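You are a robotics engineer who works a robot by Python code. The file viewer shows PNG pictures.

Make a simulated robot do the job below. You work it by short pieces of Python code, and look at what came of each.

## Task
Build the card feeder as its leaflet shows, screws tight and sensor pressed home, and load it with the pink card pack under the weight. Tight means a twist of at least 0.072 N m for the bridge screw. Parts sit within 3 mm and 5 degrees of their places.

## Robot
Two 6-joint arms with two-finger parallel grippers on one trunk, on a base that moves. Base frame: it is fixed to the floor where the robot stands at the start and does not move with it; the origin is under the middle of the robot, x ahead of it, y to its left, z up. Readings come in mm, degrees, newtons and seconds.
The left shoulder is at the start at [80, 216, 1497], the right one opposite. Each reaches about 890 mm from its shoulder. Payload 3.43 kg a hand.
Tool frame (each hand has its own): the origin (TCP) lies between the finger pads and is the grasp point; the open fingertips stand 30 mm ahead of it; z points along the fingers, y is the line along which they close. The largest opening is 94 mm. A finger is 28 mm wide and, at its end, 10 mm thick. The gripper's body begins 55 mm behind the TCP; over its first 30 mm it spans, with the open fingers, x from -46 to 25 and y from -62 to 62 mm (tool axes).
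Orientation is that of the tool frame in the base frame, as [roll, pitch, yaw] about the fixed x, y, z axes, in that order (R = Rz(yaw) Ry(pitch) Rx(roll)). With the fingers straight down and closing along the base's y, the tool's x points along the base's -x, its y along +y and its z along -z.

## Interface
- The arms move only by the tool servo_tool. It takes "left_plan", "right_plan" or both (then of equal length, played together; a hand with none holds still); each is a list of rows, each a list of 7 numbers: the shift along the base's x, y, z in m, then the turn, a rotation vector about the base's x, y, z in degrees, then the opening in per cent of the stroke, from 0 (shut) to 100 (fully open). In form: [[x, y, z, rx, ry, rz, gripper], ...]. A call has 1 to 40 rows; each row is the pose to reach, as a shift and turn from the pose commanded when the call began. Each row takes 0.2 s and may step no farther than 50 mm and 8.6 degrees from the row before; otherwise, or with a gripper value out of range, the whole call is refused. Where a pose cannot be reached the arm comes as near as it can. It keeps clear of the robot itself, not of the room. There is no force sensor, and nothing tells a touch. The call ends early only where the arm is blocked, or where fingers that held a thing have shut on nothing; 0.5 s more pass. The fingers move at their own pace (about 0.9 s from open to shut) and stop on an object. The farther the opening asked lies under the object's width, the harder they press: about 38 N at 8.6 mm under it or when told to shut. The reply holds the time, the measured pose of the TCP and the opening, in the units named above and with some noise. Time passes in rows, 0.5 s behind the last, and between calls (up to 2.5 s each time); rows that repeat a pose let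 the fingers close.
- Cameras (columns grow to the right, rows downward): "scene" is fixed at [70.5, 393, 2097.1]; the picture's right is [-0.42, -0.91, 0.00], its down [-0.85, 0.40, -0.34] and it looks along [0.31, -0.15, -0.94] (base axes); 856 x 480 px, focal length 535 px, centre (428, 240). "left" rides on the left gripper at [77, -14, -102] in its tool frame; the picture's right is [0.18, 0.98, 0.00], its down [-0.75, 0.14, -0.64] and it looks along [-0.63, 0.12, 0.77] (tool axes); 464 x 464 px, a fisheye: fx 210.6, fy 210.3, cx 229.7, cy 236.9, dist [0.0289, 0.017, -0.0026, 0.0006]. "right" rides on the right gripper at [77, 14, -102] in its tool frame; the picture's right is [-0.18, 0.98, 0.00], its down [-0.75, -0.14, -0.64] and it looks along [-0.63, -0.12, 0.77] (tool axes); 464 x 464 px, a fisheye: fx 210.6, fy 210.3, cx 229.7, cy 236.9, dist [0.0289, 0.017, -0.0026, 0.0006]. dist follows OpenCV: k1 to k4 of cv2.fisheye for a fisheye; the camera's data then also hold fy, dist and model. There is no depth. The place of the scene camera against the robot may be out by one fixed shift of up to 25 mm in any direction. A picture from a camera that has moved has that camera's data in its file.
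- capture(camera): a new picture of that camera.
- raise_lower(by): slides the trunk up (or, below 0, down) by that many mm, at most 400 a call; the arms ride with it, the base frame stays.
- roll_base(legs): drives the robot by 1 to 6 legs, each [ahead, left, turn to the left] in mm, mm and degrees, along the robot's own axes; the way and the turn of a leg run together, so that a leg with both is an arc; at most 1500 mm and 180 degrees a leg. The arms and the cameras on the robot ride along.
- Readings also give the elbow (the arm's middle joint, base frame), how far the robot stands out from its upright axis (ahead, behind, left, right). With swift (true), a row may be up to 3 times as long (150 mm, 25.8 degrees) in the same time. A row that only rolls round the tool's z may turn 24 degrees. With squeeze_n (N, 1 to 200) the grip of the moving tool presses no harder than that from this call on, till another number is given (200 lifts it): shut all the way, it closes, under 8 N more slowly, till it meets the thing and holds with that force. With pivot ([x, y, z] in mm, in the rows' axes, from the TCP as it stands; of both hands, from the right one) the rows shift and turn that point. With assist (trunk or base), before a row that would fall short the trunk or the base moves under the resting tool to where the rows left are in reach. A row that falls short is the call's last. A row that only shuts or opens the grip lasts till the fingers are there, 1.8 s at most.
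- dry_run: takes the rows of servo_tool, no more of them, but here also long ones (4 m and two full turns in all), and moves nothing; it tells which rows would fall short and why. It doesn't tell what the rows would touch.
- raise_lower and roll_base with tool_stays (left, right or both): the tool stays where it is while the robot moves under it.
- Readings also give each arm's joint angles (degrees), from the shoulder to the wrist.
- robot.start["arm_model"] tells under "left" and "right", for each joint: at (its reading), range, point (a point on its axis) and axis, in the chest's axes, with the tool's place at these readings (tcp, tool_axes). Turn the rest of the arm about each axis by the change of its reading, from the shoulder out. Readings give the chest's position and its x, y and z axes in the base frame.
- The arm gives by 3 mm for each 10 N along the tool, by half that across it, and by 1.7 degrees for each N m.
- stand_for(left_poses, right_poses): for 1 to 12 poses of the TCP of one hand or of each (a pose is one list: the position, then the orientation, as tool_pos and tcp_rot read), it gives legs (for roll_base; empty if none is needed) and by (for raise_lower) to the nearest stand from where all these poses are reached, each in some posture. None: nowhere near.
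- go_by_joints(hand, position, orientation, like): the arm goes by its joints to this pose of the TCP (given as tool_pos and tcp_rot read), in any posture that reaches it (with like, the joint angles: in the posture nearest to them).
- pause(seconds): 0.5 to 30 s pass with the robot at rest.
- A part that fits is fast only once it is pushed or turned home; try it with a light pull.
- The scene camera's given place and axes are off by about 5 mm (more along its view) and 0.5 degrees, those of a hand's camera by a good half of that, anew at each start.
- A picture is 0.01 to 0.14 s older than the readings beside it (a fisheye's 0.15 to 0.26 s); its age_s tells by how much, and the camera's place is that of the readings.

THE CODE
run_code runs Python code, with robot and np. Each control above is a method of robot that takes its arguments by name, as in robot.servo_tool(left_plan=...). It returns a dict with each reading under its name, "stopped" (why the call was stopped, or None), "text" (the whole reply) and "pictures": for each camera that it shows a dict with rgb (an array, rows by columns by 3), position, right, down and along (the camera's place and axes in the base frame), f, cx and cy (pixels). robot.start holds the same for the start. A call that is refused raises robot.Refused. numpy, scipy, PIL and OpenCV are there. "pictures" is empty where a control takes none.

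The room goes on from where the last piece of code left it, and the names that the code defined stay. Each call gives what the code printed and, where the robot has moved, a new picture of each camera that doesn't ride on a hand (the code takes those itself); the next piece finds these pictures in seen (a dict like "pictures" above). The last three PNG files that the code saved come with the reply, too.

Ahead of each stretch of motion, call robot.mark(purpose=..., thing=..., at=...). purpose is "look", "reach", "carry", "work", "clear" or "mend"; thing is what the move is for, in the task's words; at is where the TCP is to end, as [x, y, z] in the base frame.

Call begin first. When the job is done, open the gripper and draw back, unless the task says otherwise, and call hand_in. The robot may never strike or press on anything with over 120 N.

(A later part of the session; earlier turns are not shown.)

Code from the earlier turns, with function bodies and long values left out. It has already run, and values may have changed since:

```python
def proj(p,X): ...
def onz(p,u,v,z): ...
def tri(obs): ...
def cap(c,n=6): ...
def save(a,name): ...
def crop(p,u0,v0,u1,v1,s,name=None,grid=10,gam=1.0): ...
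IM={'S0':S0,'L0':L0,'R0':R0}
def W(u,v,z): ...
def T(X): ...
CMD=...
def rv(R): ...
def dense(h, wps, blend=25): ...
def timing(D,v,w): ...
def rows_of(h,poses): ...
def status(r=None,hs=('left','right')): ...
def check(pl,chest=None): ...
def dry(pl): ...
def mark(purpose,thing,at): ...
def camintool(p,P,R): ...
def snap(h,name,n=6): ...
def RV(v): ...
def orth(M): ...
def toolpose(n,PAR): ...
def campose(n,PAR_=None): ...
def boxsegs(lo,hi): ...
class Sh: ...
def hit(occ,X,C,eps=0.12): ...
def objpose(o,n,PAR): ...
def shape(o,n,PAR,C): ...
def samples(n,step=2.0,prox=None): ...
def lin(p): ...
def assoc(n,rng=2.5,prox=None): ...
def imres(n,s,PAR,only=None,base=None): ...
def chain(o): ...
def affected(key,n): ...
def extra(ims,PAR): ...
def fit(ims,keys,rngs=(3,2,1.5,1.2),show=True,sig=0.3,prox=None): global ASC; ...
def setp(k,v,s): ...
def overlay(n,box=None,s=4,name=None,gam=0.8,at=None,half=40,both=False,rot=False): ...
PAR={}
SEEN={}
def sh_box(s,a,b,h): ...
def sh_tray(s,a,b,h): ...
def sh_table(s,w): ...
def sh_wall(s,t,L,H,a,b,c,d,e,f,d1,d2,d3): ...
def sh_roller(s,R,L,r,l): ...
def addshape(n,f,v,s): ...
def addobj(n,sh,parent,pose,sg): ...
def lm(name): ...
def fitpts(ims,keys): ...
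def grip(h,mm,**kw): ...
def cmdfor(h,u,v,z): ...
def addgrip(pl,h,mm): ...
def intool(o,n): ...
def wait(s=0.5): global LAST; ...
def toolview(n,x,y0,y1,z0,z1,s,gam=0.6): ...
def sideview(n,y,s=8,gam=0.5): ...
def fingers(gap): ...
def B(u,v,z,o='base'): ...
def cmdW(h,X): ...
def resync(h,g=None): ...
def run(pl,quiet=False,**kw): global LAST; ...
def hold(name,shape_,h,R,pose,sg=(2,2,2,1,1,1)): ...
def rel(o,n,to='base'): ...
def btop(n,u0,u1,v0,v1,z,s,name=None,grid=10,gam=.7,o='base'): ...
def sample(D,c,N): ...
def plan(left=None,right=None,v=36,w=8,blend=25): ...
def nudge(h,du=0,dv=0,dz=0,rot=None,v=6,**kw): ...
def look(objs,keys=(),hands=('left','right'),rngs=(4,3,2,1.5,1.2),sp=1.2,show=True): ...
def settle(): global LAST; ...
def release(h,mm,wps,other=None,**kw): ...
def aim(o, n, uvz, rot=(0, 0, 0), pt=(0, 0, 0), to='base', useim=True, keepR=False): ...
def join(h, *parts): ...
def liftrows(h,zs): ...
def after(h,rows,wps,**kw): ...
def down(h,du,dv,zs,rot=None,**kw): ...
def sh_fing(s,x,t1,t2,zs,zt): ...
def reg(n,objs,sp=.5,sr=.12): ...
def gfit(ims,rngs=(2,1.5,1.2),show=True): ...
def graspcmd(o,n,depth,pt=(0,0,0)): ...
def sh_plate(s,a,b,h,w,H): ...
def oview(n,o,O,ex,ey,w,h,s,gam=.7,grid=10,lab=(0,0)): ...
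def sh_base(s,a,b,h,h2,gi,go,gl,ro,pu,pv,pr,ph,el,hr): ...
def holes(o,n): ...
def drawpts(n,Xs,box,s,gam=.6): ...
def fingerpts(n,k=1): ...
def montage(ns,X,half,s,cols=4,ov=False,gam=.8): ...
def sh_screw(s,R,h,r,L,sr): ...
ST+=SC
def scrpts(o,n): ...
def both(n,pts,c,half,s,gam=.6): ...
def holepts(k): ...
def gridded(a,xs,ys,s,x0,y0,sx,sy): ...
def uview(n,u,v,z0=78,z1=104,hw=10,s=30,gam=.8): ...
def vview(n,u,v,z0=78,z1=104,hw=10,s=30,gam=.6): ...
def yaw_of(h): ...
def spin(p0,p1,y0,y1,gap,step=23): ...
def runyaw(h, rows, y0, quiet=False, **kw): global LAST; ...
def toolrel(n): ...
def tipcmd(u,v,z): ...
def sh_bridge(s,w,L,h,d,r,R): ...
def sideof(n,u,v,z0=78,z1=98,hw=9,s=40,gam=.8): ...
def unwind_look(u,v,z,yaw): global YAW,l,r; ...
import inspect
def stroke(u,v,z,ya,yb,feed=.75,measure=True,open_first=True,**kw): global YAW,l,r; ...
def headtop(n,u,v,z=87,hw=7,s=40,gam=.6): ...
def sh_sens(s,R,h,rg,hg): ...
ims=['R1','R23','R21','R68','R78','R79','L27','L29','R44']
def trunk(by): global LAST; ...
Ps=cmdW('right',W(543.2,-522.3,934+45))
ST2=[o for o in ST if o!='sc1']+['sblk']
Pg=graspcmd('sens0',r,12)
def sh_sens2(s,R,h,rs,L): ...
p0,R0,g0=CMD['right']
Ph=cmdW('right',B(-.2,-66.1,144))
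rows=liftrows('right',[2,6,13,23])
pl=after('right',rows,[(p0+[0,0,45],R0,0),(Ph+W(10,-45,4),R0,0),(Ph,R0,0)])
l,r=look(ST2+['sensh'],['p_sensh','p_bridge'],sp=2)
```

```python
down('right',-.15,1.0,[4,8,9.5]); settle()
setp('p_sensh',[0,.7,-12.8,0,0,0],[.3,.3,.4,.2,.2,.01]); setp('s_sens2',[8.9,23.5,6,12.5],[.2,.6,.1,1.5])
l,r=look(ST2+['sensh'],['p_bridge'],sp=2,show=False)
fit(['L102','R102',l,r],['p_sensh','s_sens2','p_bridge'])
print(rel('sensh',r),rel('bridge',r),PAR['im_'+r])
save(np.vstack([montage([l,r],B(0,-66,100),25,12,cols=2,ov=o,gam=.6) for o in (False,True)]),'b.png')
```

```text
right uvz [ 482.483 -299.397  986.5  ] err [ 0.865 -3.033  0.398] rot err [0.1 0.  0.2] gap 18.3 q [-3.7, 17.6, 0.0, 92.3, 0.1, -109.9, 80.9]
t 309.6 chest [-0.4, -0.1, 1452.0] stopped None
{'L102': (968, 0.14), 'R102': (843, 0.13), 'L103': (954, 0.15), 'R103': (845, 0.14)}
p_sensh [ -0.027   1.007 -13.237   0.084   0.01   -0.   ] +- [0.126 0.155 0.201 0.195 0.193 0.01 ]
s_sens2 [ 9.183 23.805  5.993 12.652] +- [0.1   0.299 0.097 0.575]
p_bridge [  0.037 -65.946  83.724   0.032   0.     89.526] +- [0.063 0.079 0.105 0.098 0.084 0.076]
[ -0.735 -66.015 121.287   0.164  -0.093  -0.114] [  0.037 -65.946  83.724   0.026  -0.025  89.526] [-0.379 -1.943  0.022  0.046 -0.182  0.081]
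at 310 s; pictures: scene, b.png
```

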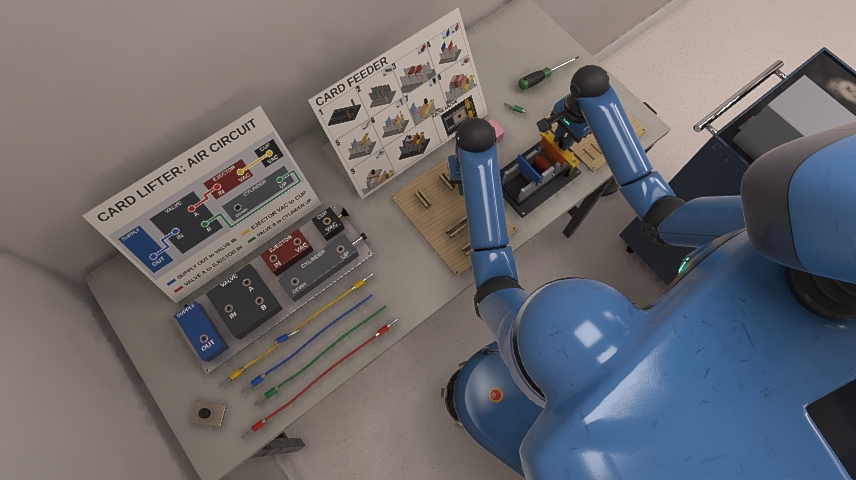

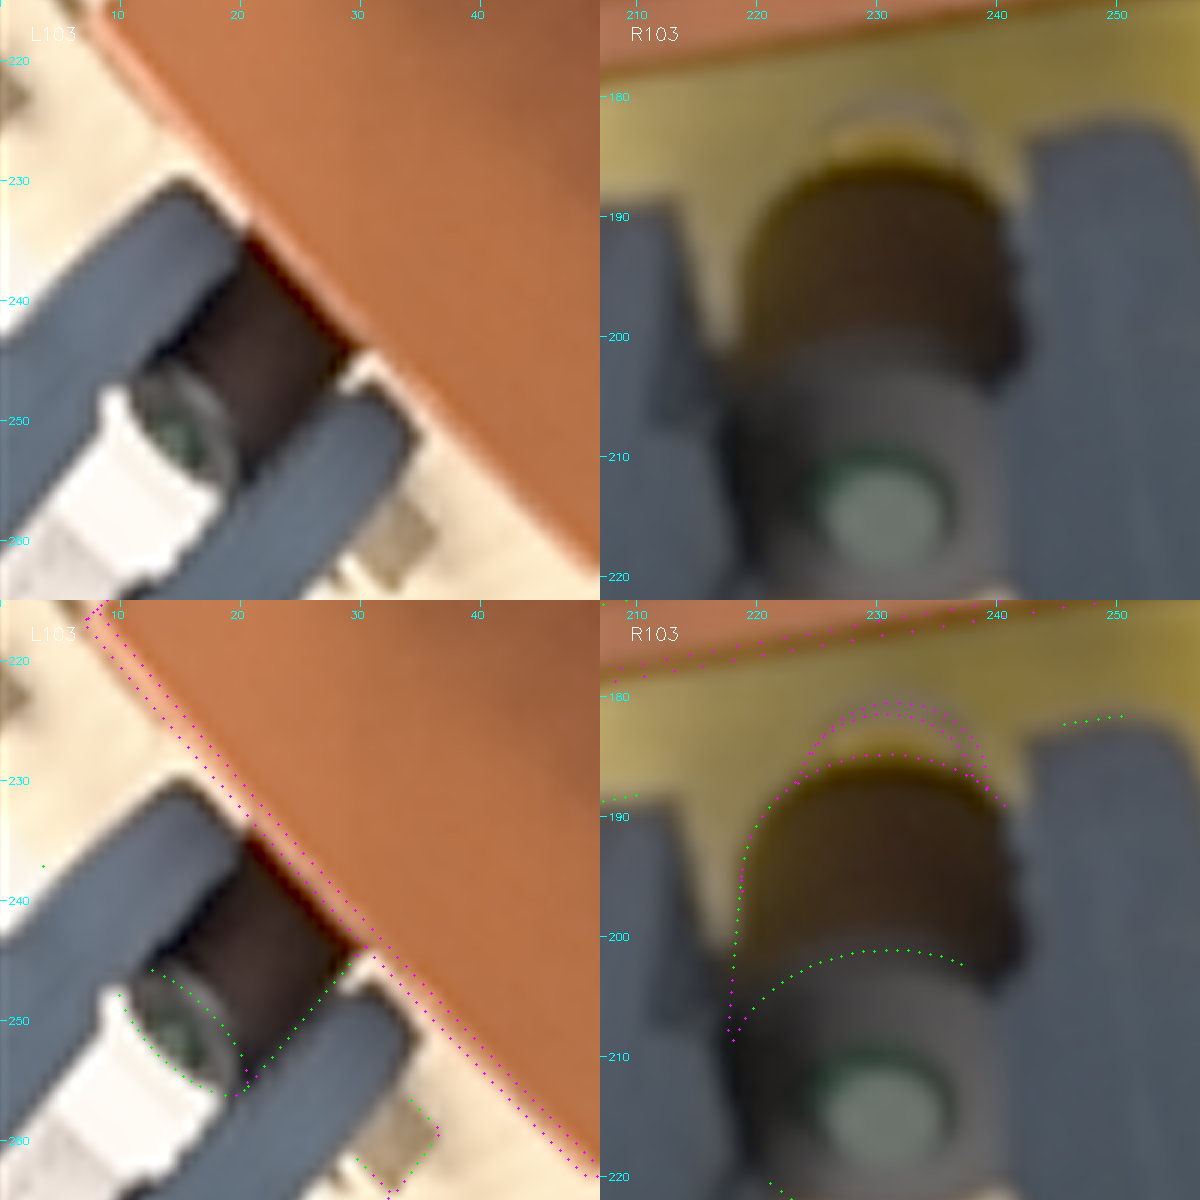

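```python
mark('work','sensor',CMD['right'][0]-[0,0,13.5])
down('right',.5,.2,[.5,2.5,4.5]); settle()
l,r=look(ST2+['sensh'],sp=2,show=False)
print(rel('sensh',r),PAR['im_'+r])
save(np.vstack([montage([l,r],B(0,-66,100),25,8,cols=2,ov=o,gam=.6) for o in (False,True)]),'b.png')
```

```text
right uvz [ 483.083 -298.097  981.7  ] err [ 0.965 -1.933  0.098] rot err [0.1 0.  0.2] gap 18.6 q [-3.8, 17.6, 0.0, 91.6, 0.0, -109.2, 81.0]
t 311.1 chest [-0.3, -0.2, 1451.9] stopped None
[  0.303 -65.554 117.603   0.135  -0.079  -0.113] [ 0.16  -1.67   0.839  0.017 -0.168  0.082]
at 312 s; pictures: scene, b.png
```

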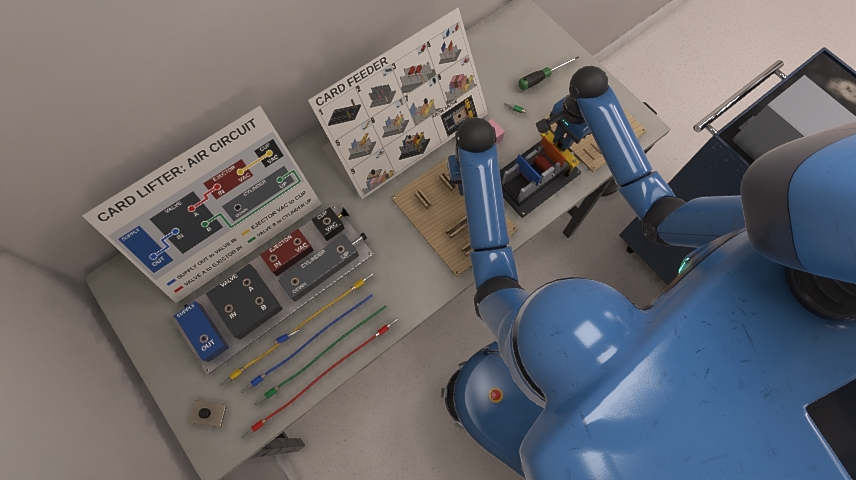

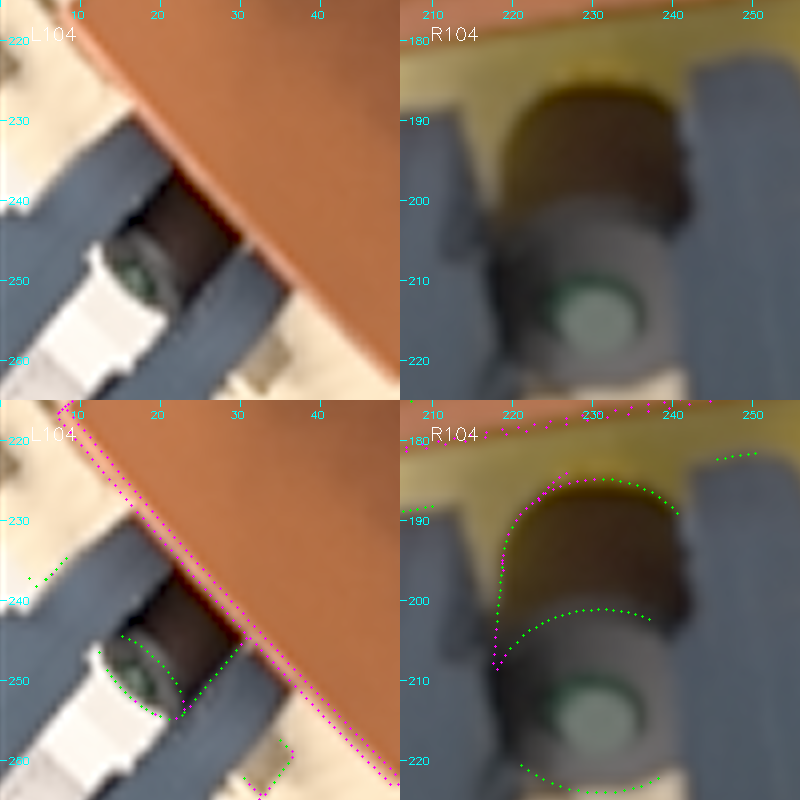

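```python
down('right',-.1,-.1,[2,4,5.5],quiet=True); settle()
l,r=look(ST2+['sensh'],sp=3,show=False)
print(rel('sensh',r),PAR['im_'+r])
if rel('sensh',r)[2]<116:
    down('right',0,0,[2,4,6,7.5],quiet=True); settle()
    l,r=look(ST2+['sensh'],sp=3,show=False)
    print(rel('sensh',r),PAR['im_'+r]); status()
save(np.vstack([montage([l,r],B(0,-66,98),25,8,cols=2,ov=o,gam=.6) for o in (False,True)]),'b.png')
```

```text
[  0.318 -65.692 111.273   0.153  -0.07   -0.104] [ 0.278 -1.712  0.009  0.035 -0.159  0.091]
[  0.175 -65.241 108.119   0.099   0.024  -0.107] [ 0.155 -1.249  4.355 -0.02  -0.065  0.088]
left uvz [ 520.631  -30.505 1000.3  ] err [ 0.631 -0.505  0.3  ] rot err [ 0.036 -0.137 -0.2  ] gap 19.9 q [-16.7, 17.9, 0.0, 94.5, 0.0, -112.3, -0.7]
right uvz [ 481.63 -298.18  971.7 ] err [-0.388 -1.915  3.098] rot err [-0.   0.1  0.2] gap 18.6 q [-3.8, 17.5, 0.0, 89.9, 0.0, -107.6, 81.0]
t 314.5 chest [-0.1, -0.0, 1451.3] stopped None
at 315 s; pictures: scene, b.png
```

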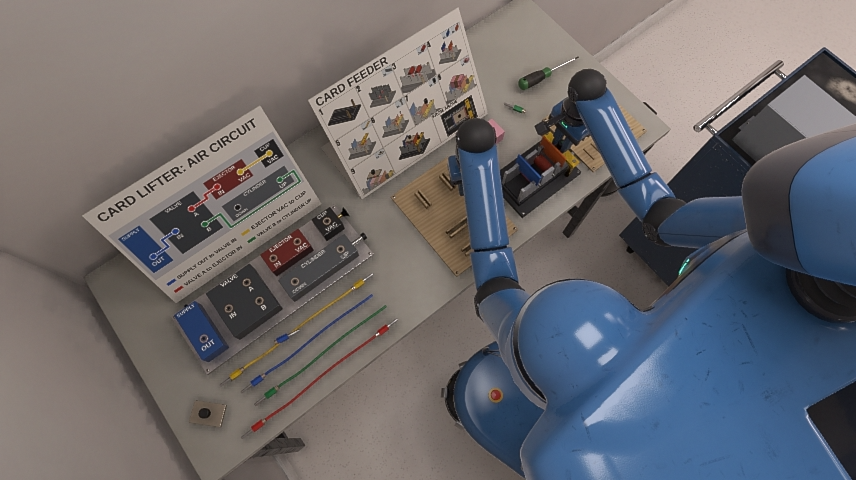

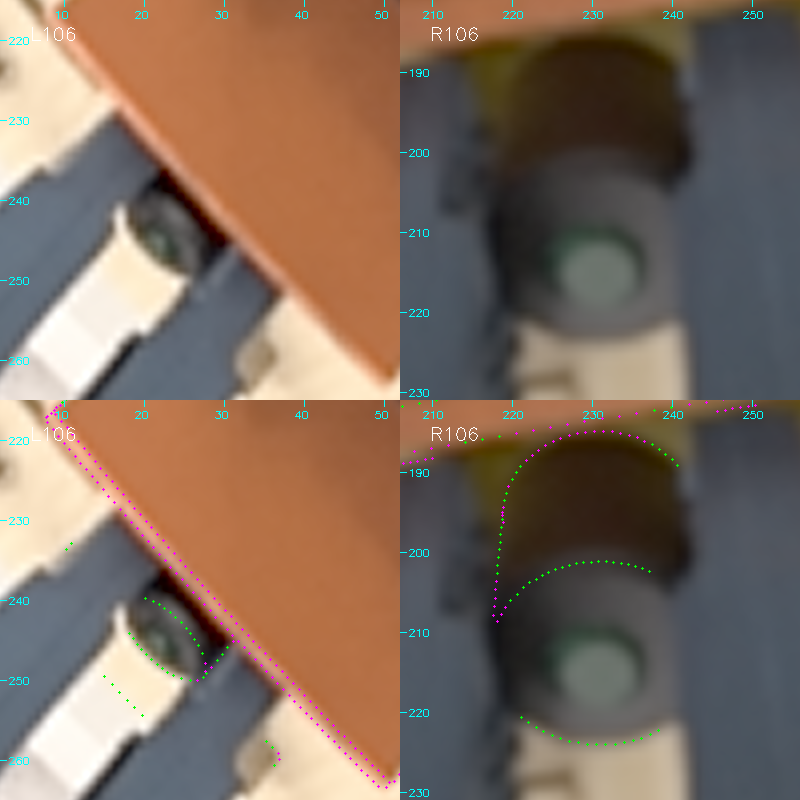

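```python
down('right',0,0,[2.5,5],quiet=True); settle()
l,r=look(ST2+['sensh'],sp=6,rngs=(10,7,4,3,2,1.5,1.2),show=True)
print(rel('sensh',r),PAR['im_'+r]); status()
save(np.hstack([crop(IM[n],205,175,255,230,9,gam=.6) for n in ('R102','R106',r)]),'a.png')
save(np.vstack([montage([l,r],B(0,-66,98),40,6,cols=2,ov=o,gam=.6) for o in (True,)]),'b.png')
```

```text
{'L107': (902, 0.14), 'R107': (901, 0.15)}
im_L107 [-0.808  1.166  0.74  -0.07  -0.228 -0.131] +- [0.119 0.109 0.101 0.029 0.041 0.023]
im_R107 [ 0.07  -1.259  9.305 -0.012 -0.339  0.094] +- [0.06  0.039 0.074 0.039 0.041 0.025]
[  0.153 -65.249 108.068   0.106  -0.25   -0.101] [ 0.07  -1.259  9.305 -0.012 -0.339  0.094]
left uvz [ 520.47   -29.854 1000.   ] err [0.47  0.146 0.   ] rot err [-0.1   -0.173  0.   ] gap 19.9 q [-16.7, 17.9, 0.0, 94.4, 0.0, -112.3, -0.7]
right uvz [ 481.532 -298.158  971.7  ] err [-0.486 -1.893  8.098] rot err [ 0.001 -0.3    0.2  ] gap 18.6 q [-3.7, 17.5, 0.0, 89.8, 0.1, -107.2, 80.9]
t 315.6 chest [-2.7, 0.5, 1452.1] stopped None
at 316 s; pictures: scene, a.png, b.png
```

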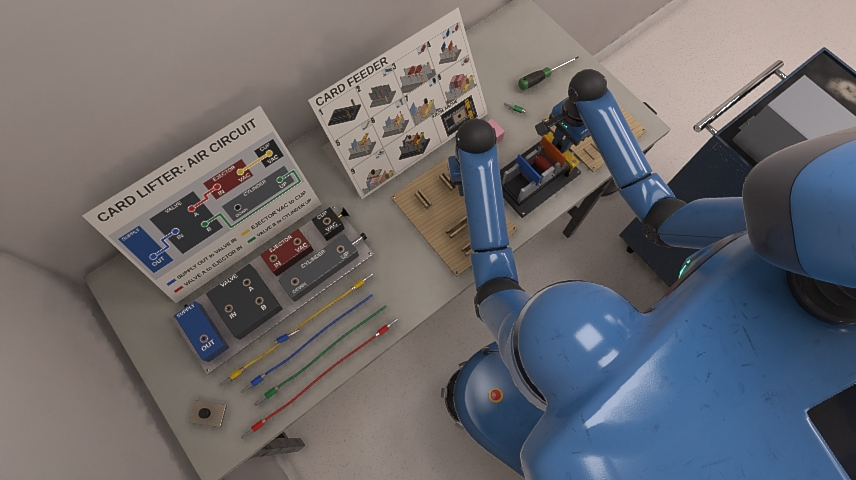

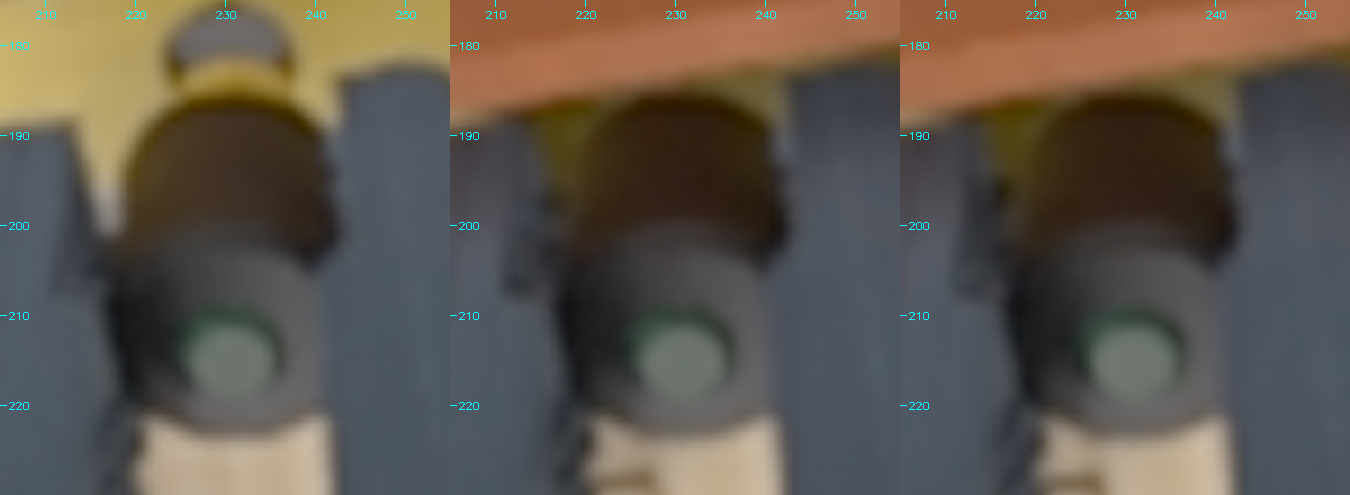

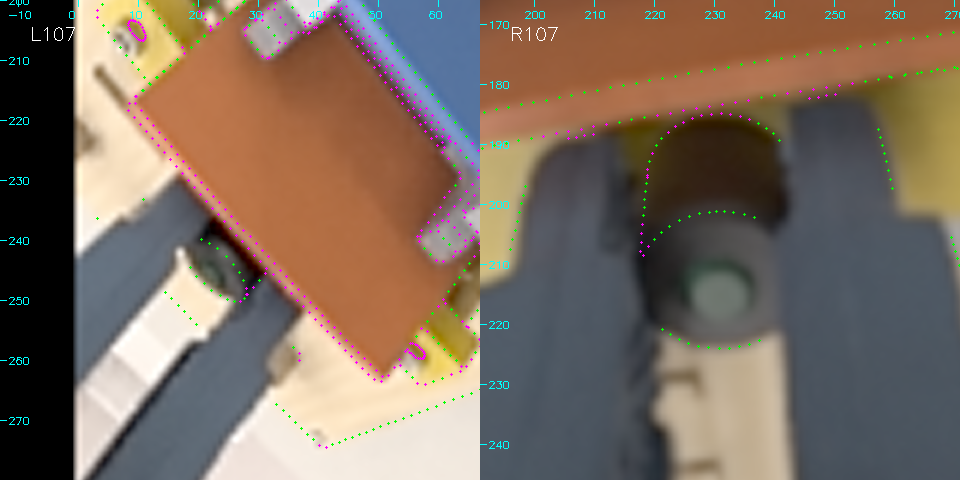

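```python
mark('work','sensor',CMD['right'][0]+[0,0,10.9])
down('right',0,0,[-4,-8,-10,-10.9],quiet=True); settle()
l,r=look(ST2+['sensh'],sp=3,show=False)
print(rel('sensh',r),PAR['im_'+r]); status()
save(np.hstack([crop(IM[n],205,175,255,230,9,gam=.6) for n in ('R106','R107',r)]),'a.png')
X=W(635,-200,875)
save(montage(['L1','L9','L12','L14','L16','L23','L44','R57','R62','R70','R79','R95'],X,50,3.6,gam=.8),'b.png')
```

```text
[  0.209 -65.267 108.099   0.136  -0.101  -0.093] [ 0.159 -1.284 -1.565  0.018 -0.191  0.102]
left uvz [521.336 -30.561 999.9  ] err [ 1.336 -0.561 -0.1  ] rot err [ 0.  -0.  -0.1] gap 19.9 q [-16.7, 17.9, 0.0, 94.5, 0.0, -112.4, -0.7]
right uvz [ 481.608 -298.277  971.7  ] err [-0.41  -2.013 -2.802] rot err [ 0.1 -0.1  0.2] gap 18.6 q [-3.8, 17.2, 0.0, 90.4, 0.1, -107.6, 81.0]
t 317.2 chest [0.4, 0.8, 1451.2] stopped None
at 317 s; pictures: scene, a.png, b.png
```

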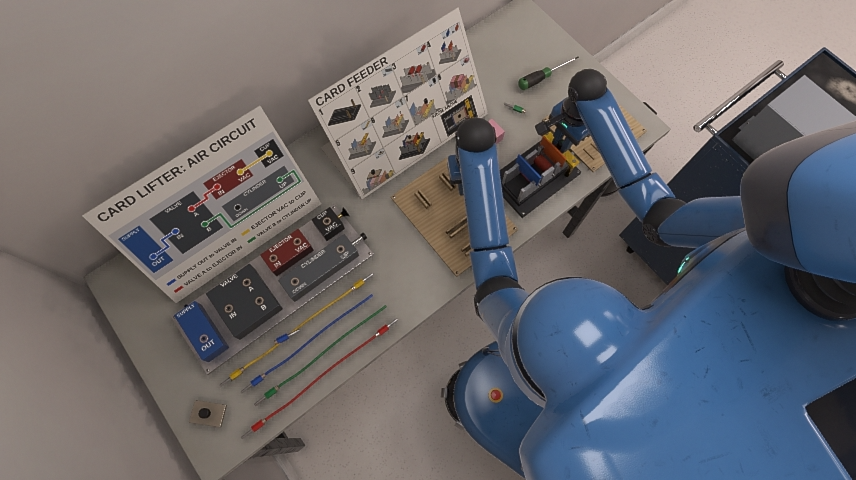

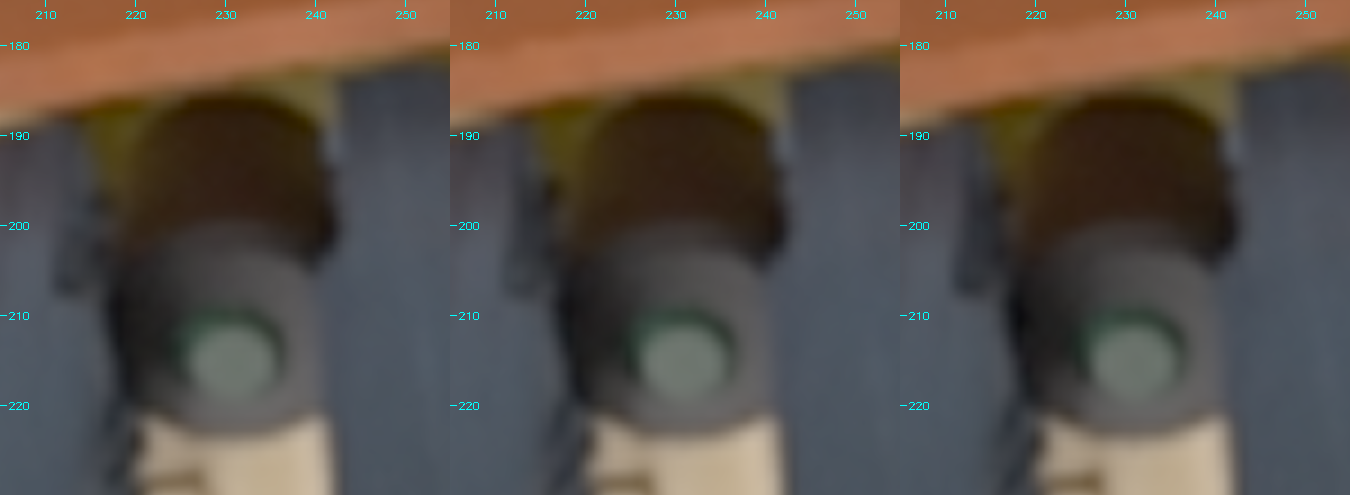

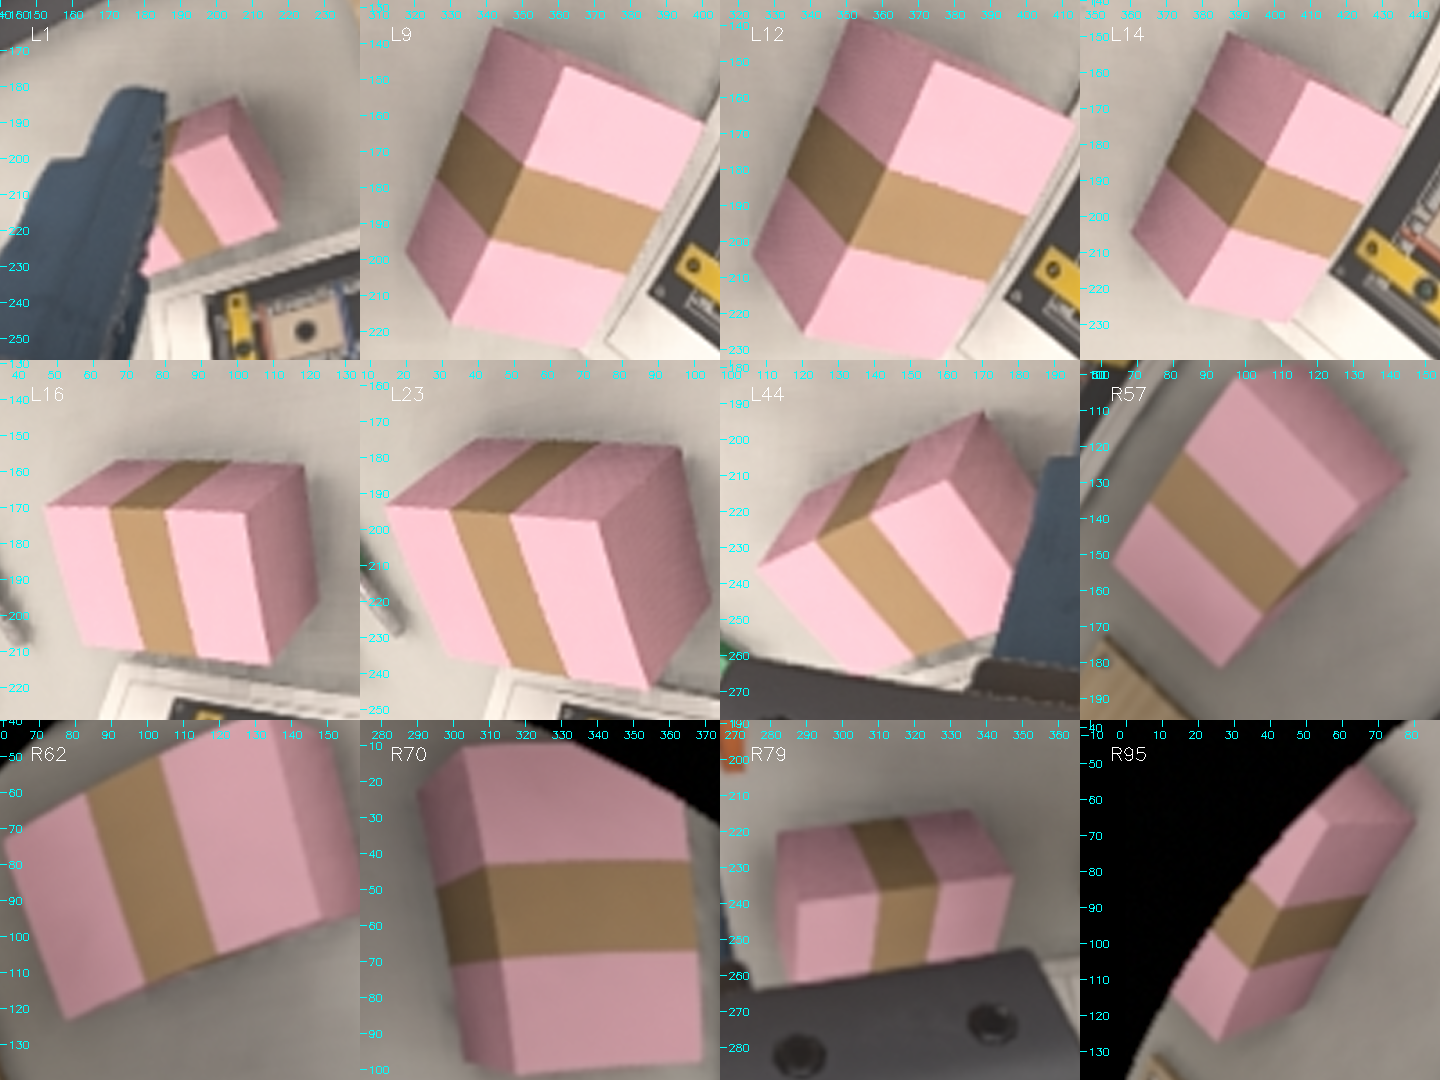

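```python
sf=rel('sensh',r); addobj('sens','sens2','base',[sf[0],sf[1],sf[2],0,0,0],[.4,.6,.5,.3,.3,.01]); ST2.append('sens')
def TT(*a): 
    x=tri([(campose(n),u,v) for n,u,v in a]); return T(x[0]),x[1]
c1=TT(('L9',361.3,146.5),('L16',107.5,171.5),('L23',73.5,197.5),('L44',160,211),('R79',347.3,232)); print('near-left top',c1)
c2=TT(('L9',330,218),('L16',47,169.5),('L23',14.5,193.5),('L44',107.5,235.3),('R79',287,240),('R57',93,182)); print('near-right top',c2)
c3=TT(('L9',400.5,162),('L16',109.5,213.5),('L23',87,244.5)); print('far-left top',c3)
c=(c2[0]+c3[0])/2; d=c1[0]-c2[0]; ang=np.degrees(np.arctan2(-d[0],d[1])); print(c,ang,np.linalg.norm(d),np.linalg.norm(c3[0]-c1[0]))
addshape('pack',sh_box,[49,76,c[2]-850.7],[2,2,2]); addobj('pack0','pack','tab',[c[0],c[1],c[2]-850.7,0,0,ang],[2,2,2,.01,.01,2])
pims=['L9','L12','L14','L16','L23','L44','R57','R62','R70','R79','R95']
for n in pims:
    if 'pack0' not in SEEN[n]: SEEN[n].append('pack0')
fit(pims,['p_pack0','s_pack'],(4,3,2,1.5,1.2))
save(montage(pims,X,50,3.6,gam=.8,ov=True),'b.png')
save(np.hstack([crop(IM['L1'],130,130,464,330,3,gam=.9,grid=20)]),'a.png')
save(np.hstack([crop(IM['L16'],0,100,334,300,3,gam=.9,grid=20)]),'c.png')
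```

```text
near-left top (array([ 617.632, -165.892,  886.984]), [[0.8, -2.0], [-4.4, 0.2], [0.9, -0.6], [1.6, 0.0], [-1.1, -0.3]])
near-right top (array([ 607.477, -220.999,  911.053]), [[9.6, -9.1], [-2.2, -0.3], [-7.7, 2.2], [-2.7, 0.6], [24.3, 3.5], [23.7, -18.1]])
far-left top (array([ 668.658, -165.326,  887.988]), [[0.2, -0.1], [-0.4, 0.3], [0.2, -0.5]])
[ 638.067 -193.162  899.521] -10.441193781045262 60.984634159670094 51.03877120036772
{'L9': (695, 0.48), 'L12': (732, 0.47), 'L14': (772, 0.25), 'L16': (745, 0.44), 'L23': (599, 0.27), 'L44': (856, 0.15), 'R57': (461, 0.18), 'R62': (649, 0.21), 'R70': (946, 0.16), 'R79': (1153, 0.17), 'R95': (695, 0.17)}
p_pack0 [ 639.715 -193.112   48.29     0.      -0.      -6.017] +- [0.102 0.113 0.135 0.01  0.01  0.156]
s_pack [51.97  72.756 44.348] +- [0.146 0.21  0.229]
at 317 s; pictures: b.png, a.png, c.png
```

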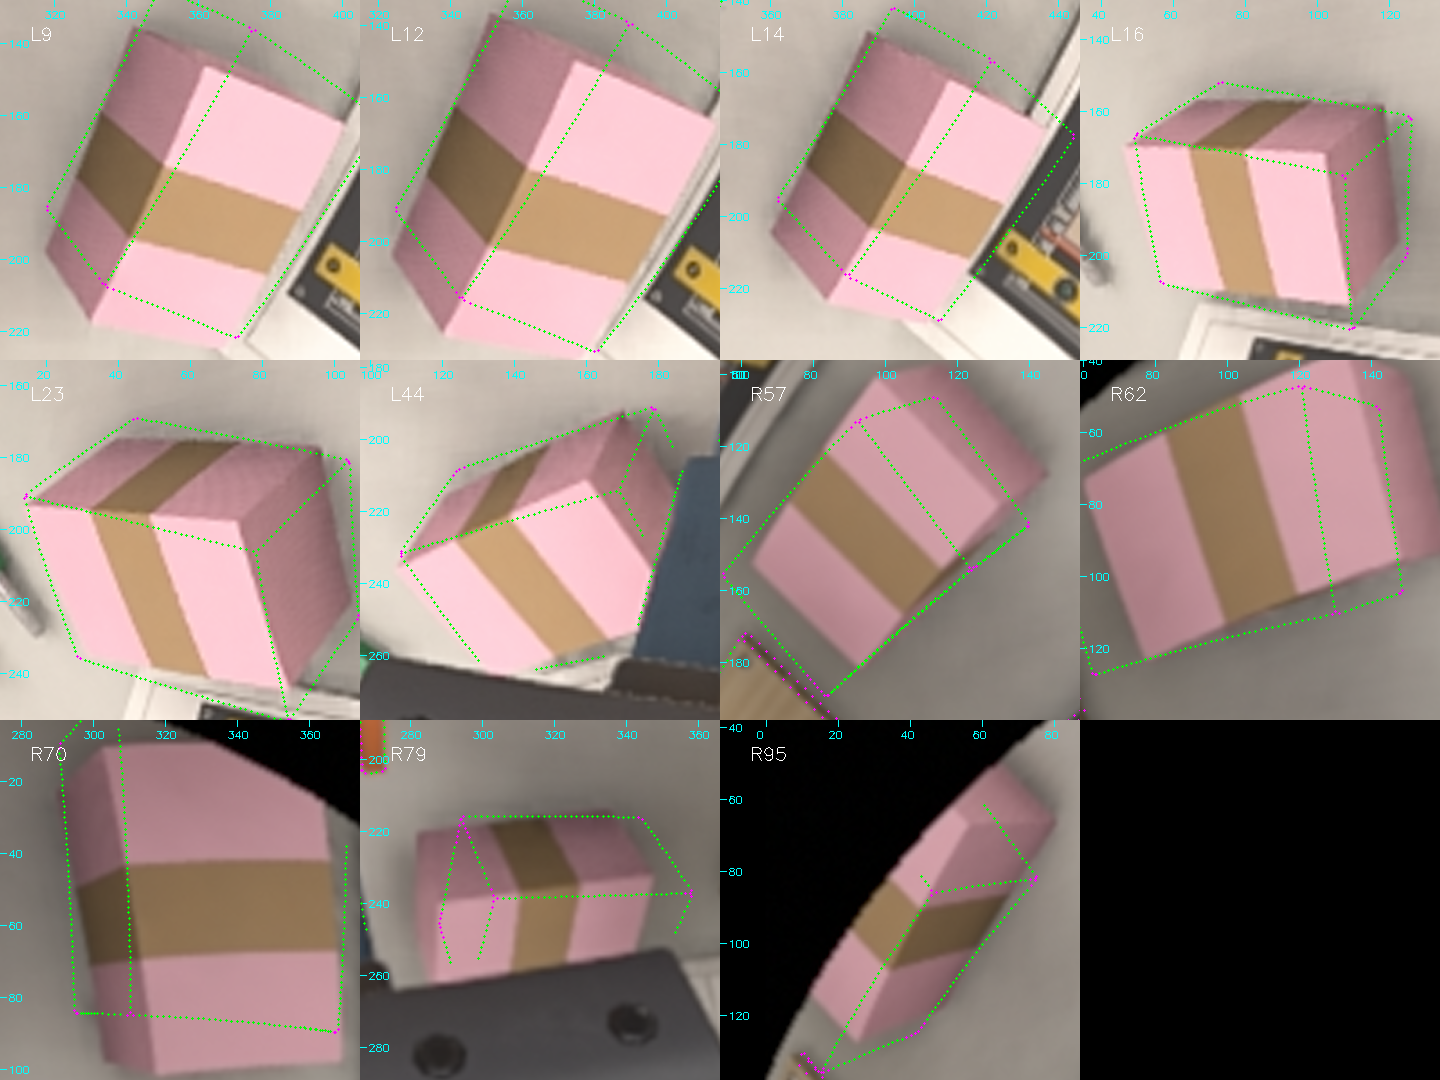

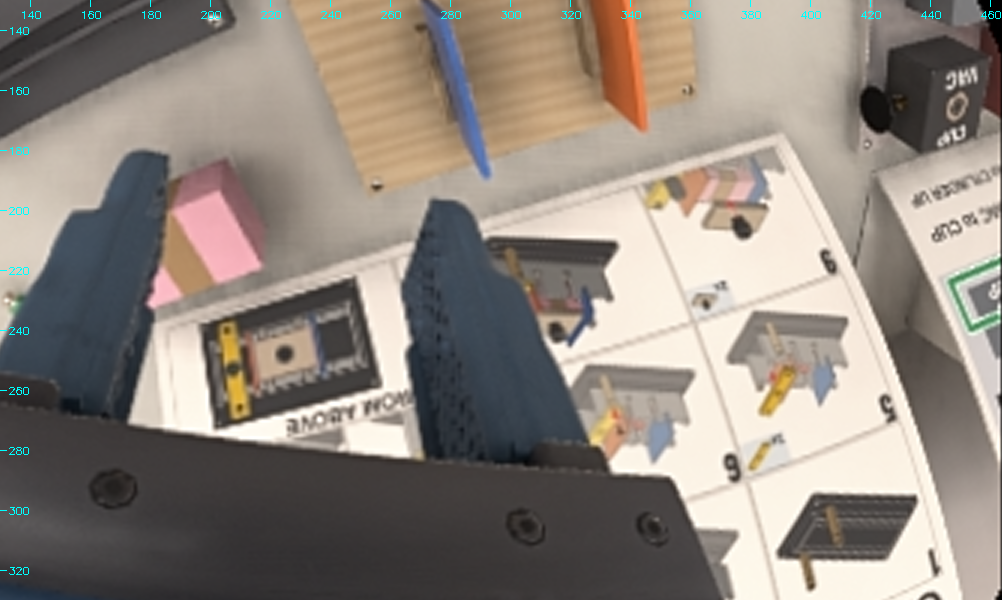

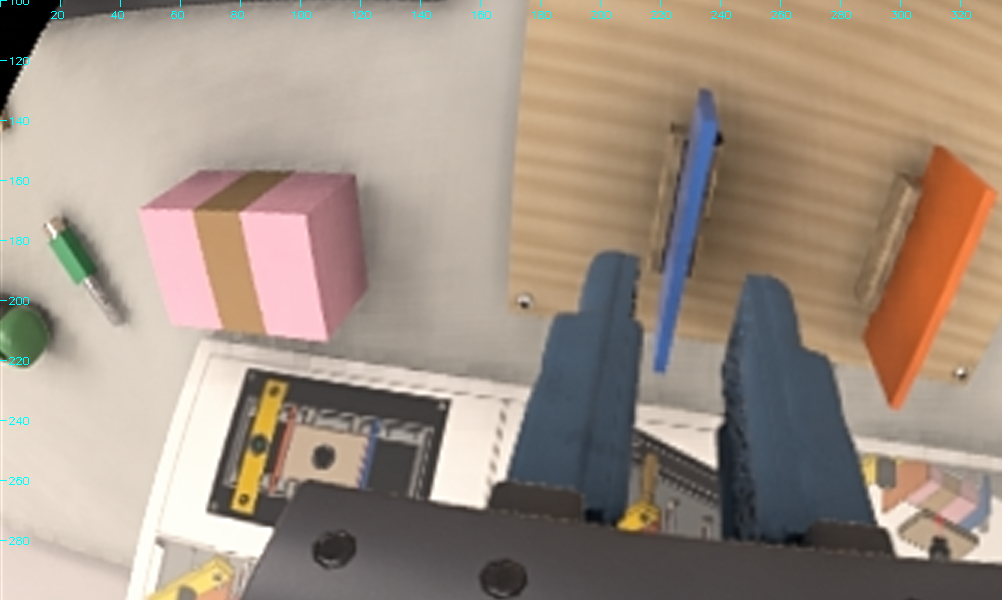

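```python
addshape('pack',sh_box,[50,76,37.5],[2,2,2]); addobj('pack0','pack','tab',[643.5,-203.5,37.5,0,0,.5],[2,2,2,.01,.01,2])
fit(pims,['p_pack0','s_pack'],(4,3,2,1.5,1.2))
save(montage(pims,X,50,3.6,gam=.8,ov=True),'b.png')
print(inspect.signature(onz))
print('leaflet foot',T(onz(campose('L16'),66,213,850.7)),T(onz(campose('L1'),391,174,850.7)))
S=seen['scene']; save(crop(S,290,0,600,220,4,gam=.8,grid=20),'a.png')
save(np.hstack([crop(IM['R57'],0,0,232,300,3,gam=.7,grid=20),crop(IM['L14'],300,0,464,300,3,gam=.9,grid=20)]),'c.png')
```

```text
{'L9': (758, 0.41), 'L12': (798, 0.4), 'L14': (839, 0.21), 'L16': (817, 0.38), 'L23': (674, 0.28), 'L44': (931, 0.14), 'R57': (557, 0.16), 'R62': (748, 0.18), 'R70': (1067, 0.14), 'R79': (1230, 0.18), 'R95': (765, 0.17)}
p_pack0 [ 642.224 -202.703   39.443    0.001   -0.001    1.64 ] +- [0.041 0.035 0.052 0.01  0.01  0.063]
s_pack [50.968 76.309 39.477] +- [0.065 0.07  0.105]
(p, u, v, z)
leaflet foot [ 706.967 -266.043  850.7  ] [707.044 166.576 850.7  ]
at 317 s; pictures: b.png, a.png, c.png
```

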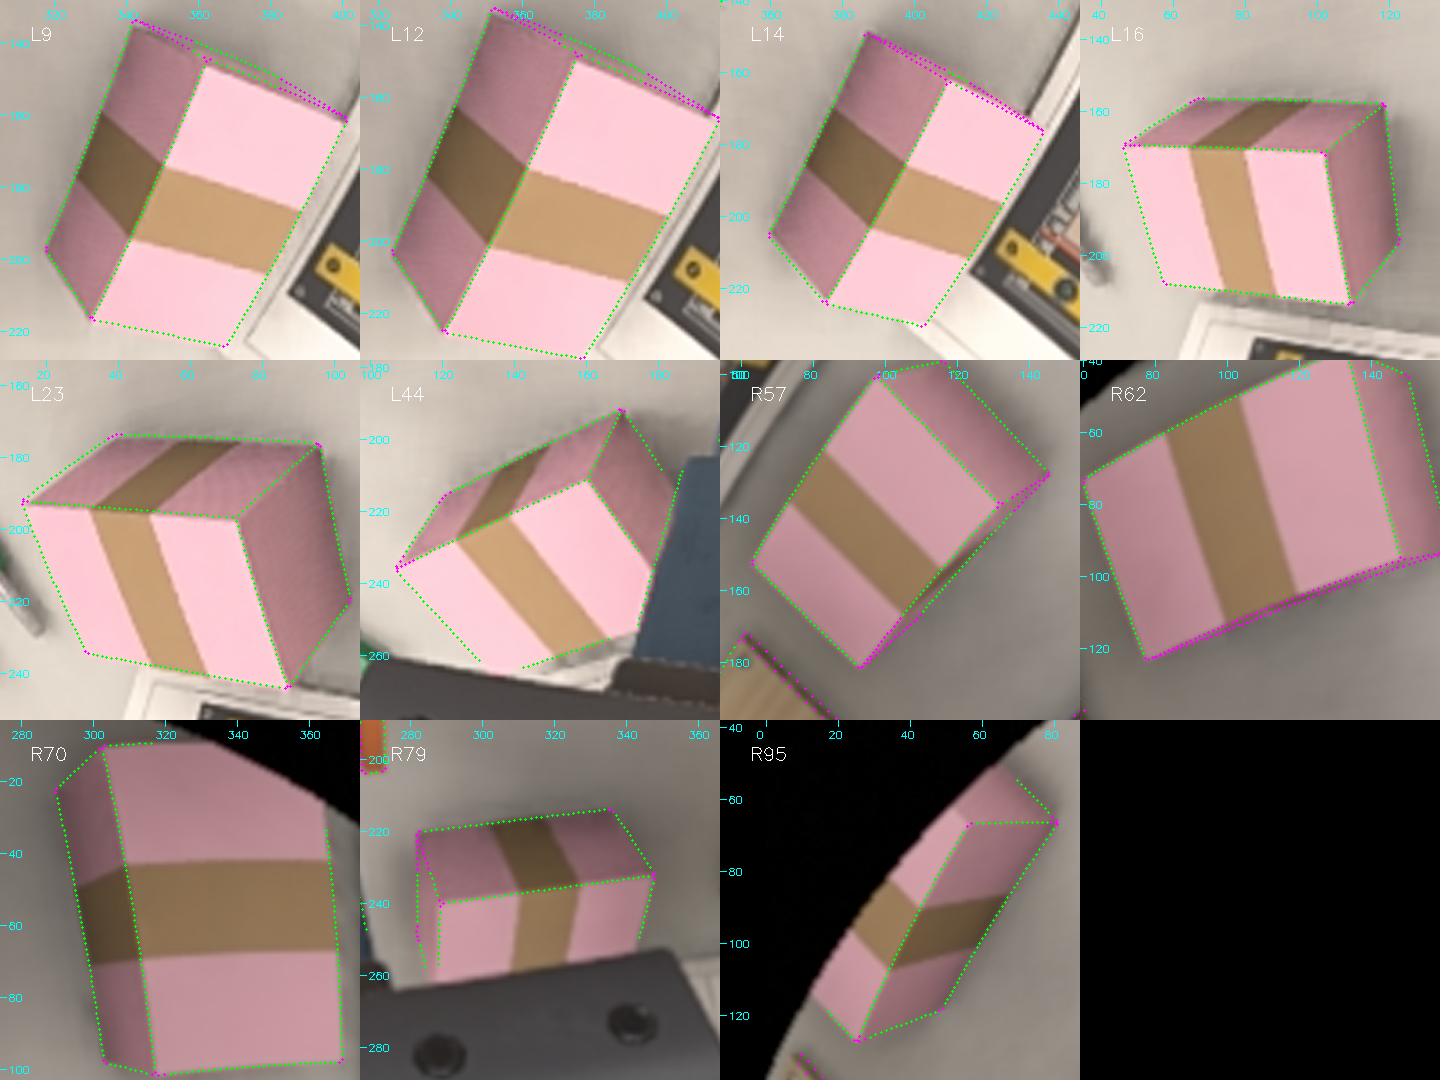

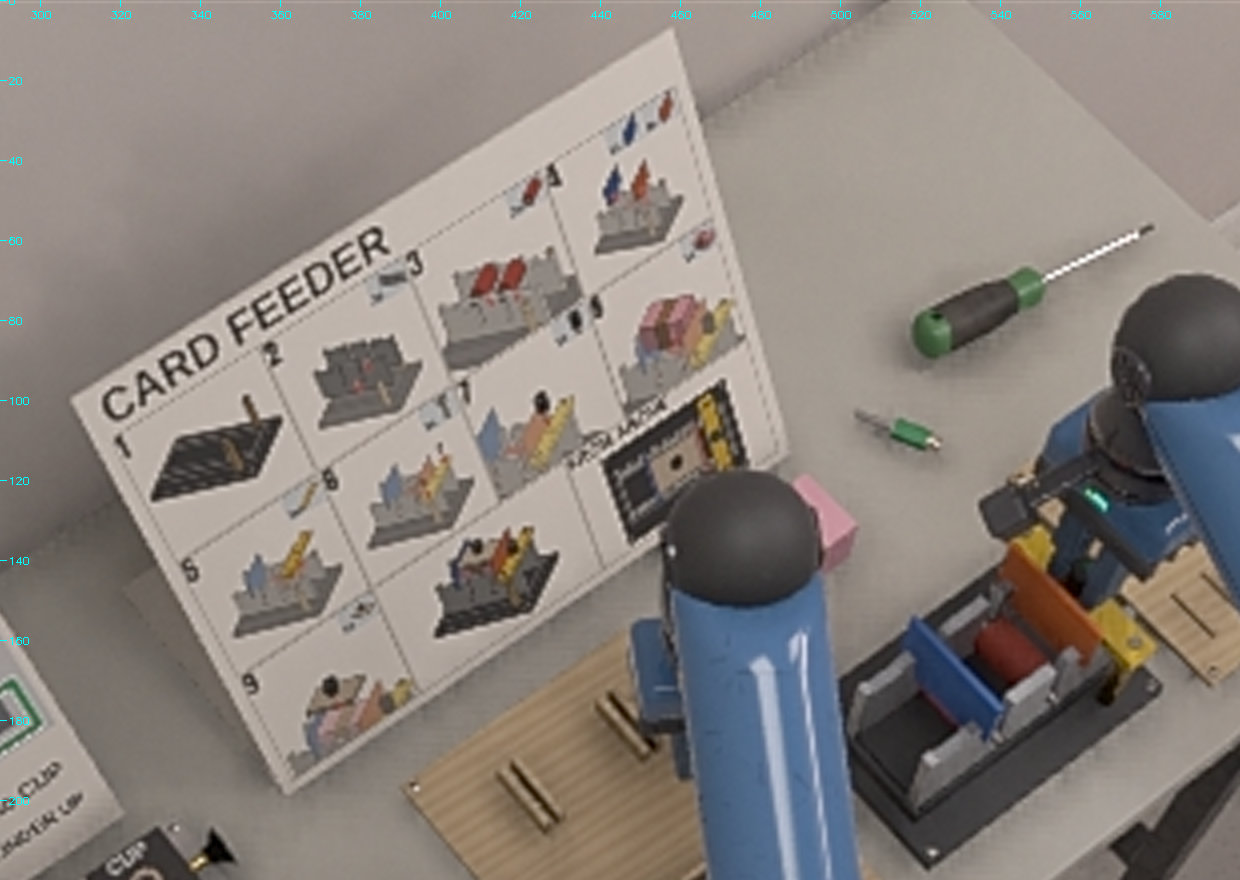

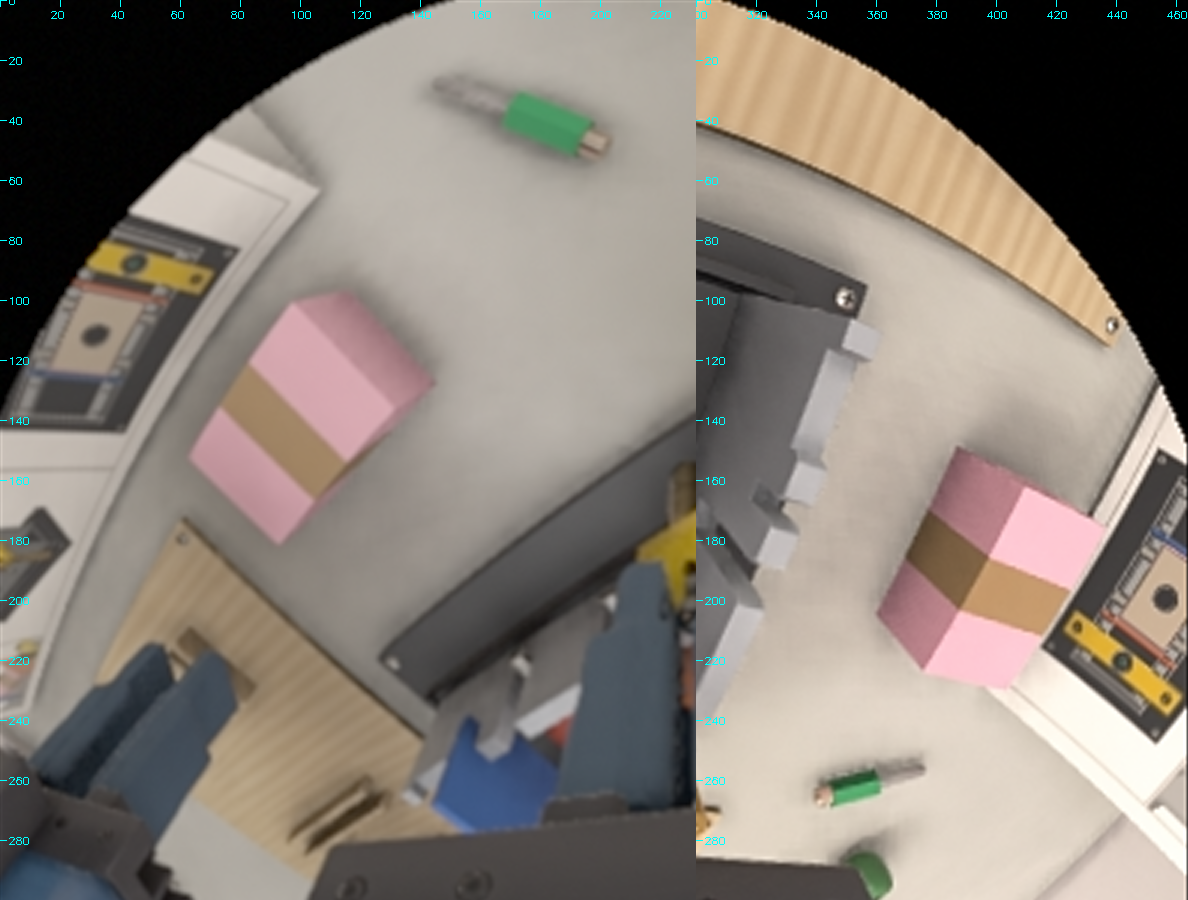

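```python
S=cap('scene',8); IM['S3']=S
save(crop(S,170,380,250,450,12,gam=.8),'a.png')
save(crop(S,0,200,420,480,3,gam=.8,grid=20),'b.png')
print('back wall foot',T(onz(S,603,50,0)),T(onz(S,670,5,0)))
c=T(S['position']); print('cam',c)
for uv in [(0,250),(40,260),(80,272)]:
    d=T(onz(S,*uv,850))-c; print('corner dir',d[1]/d[0])
print('table left',T(onz(S,88,276,850.7)),T(onz(S,203,478,850.7)))
for nm,X in [('lt corner',objpose('lt',r,PAR)[0]+objpose('lt',r,PAR)[1]@[135,100,4.8]),('lt corner2',objpose('lt',r,PAR)[0]+objpose('lt',r,PAR)[1]@[-135,100,4.8]),('leaflet',W(707,166.6,850.7))]: print(nm,proj(S,X))
X=W(495,722,860)
for n in IM:
    if n[0] in 'LR' and n[1:].isdigit() and 'im_'+n in PAR:
        q=campose(n); c=proj(q,X)
        if 5<c[0]<460 and 5<c[1]<400 and np.hypot(c[0]-230,c[1]-237)<260: print(n,np.round(c),round(np.linalg.norm(q['position']-X)),end='; ')
```

```text
back wall foot [ 1019.411 -1363.109     0.   ] [ 1013.524 -1819.55      0.   ]
cam [ 155.175  367.886 2097.1  ]
corner dir 0.5782295900728034
corner dir 0.5579940004846732
corner dir 0.5397170772050575
table left [947.777 796.184 850.7  ] [383.128 798.525 850.7  ]
lt corner [388.902 198.848]
lt corner2 [455.724 279.448]
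leaflet [358.008 202.498]
R45 [255. 381.] 1121; R46 [ 15. 316.] 1085; R49 [ 15. 315.] 1086; R51 [ 14. 316.] 1086; R55 [440. 342.] 1302; R56 [441. 345.] 1301; R57 [ 36. 325.] 1093; R58 [ 36. 326.] 1093; R59 [ 36. 327.] 1092; R60 [ 35. 328.] 1090; R61 [ 35. 329.] 1090; R64 [ 34. 330.] 1088; R67 [ 34. 329.] 1089; R71 [ 33. 330.] 1088; R86 [393. 346.] 1099; R89 [ 14. 315.] 1085; R91 [ 15. 316.] 1085; R93 [ 15. 317.] 1085; R95 [ 15. 317.] 1085; R98 [ 14. 317.] 1084;
at 317 s; pictures: a.png, b.png
```

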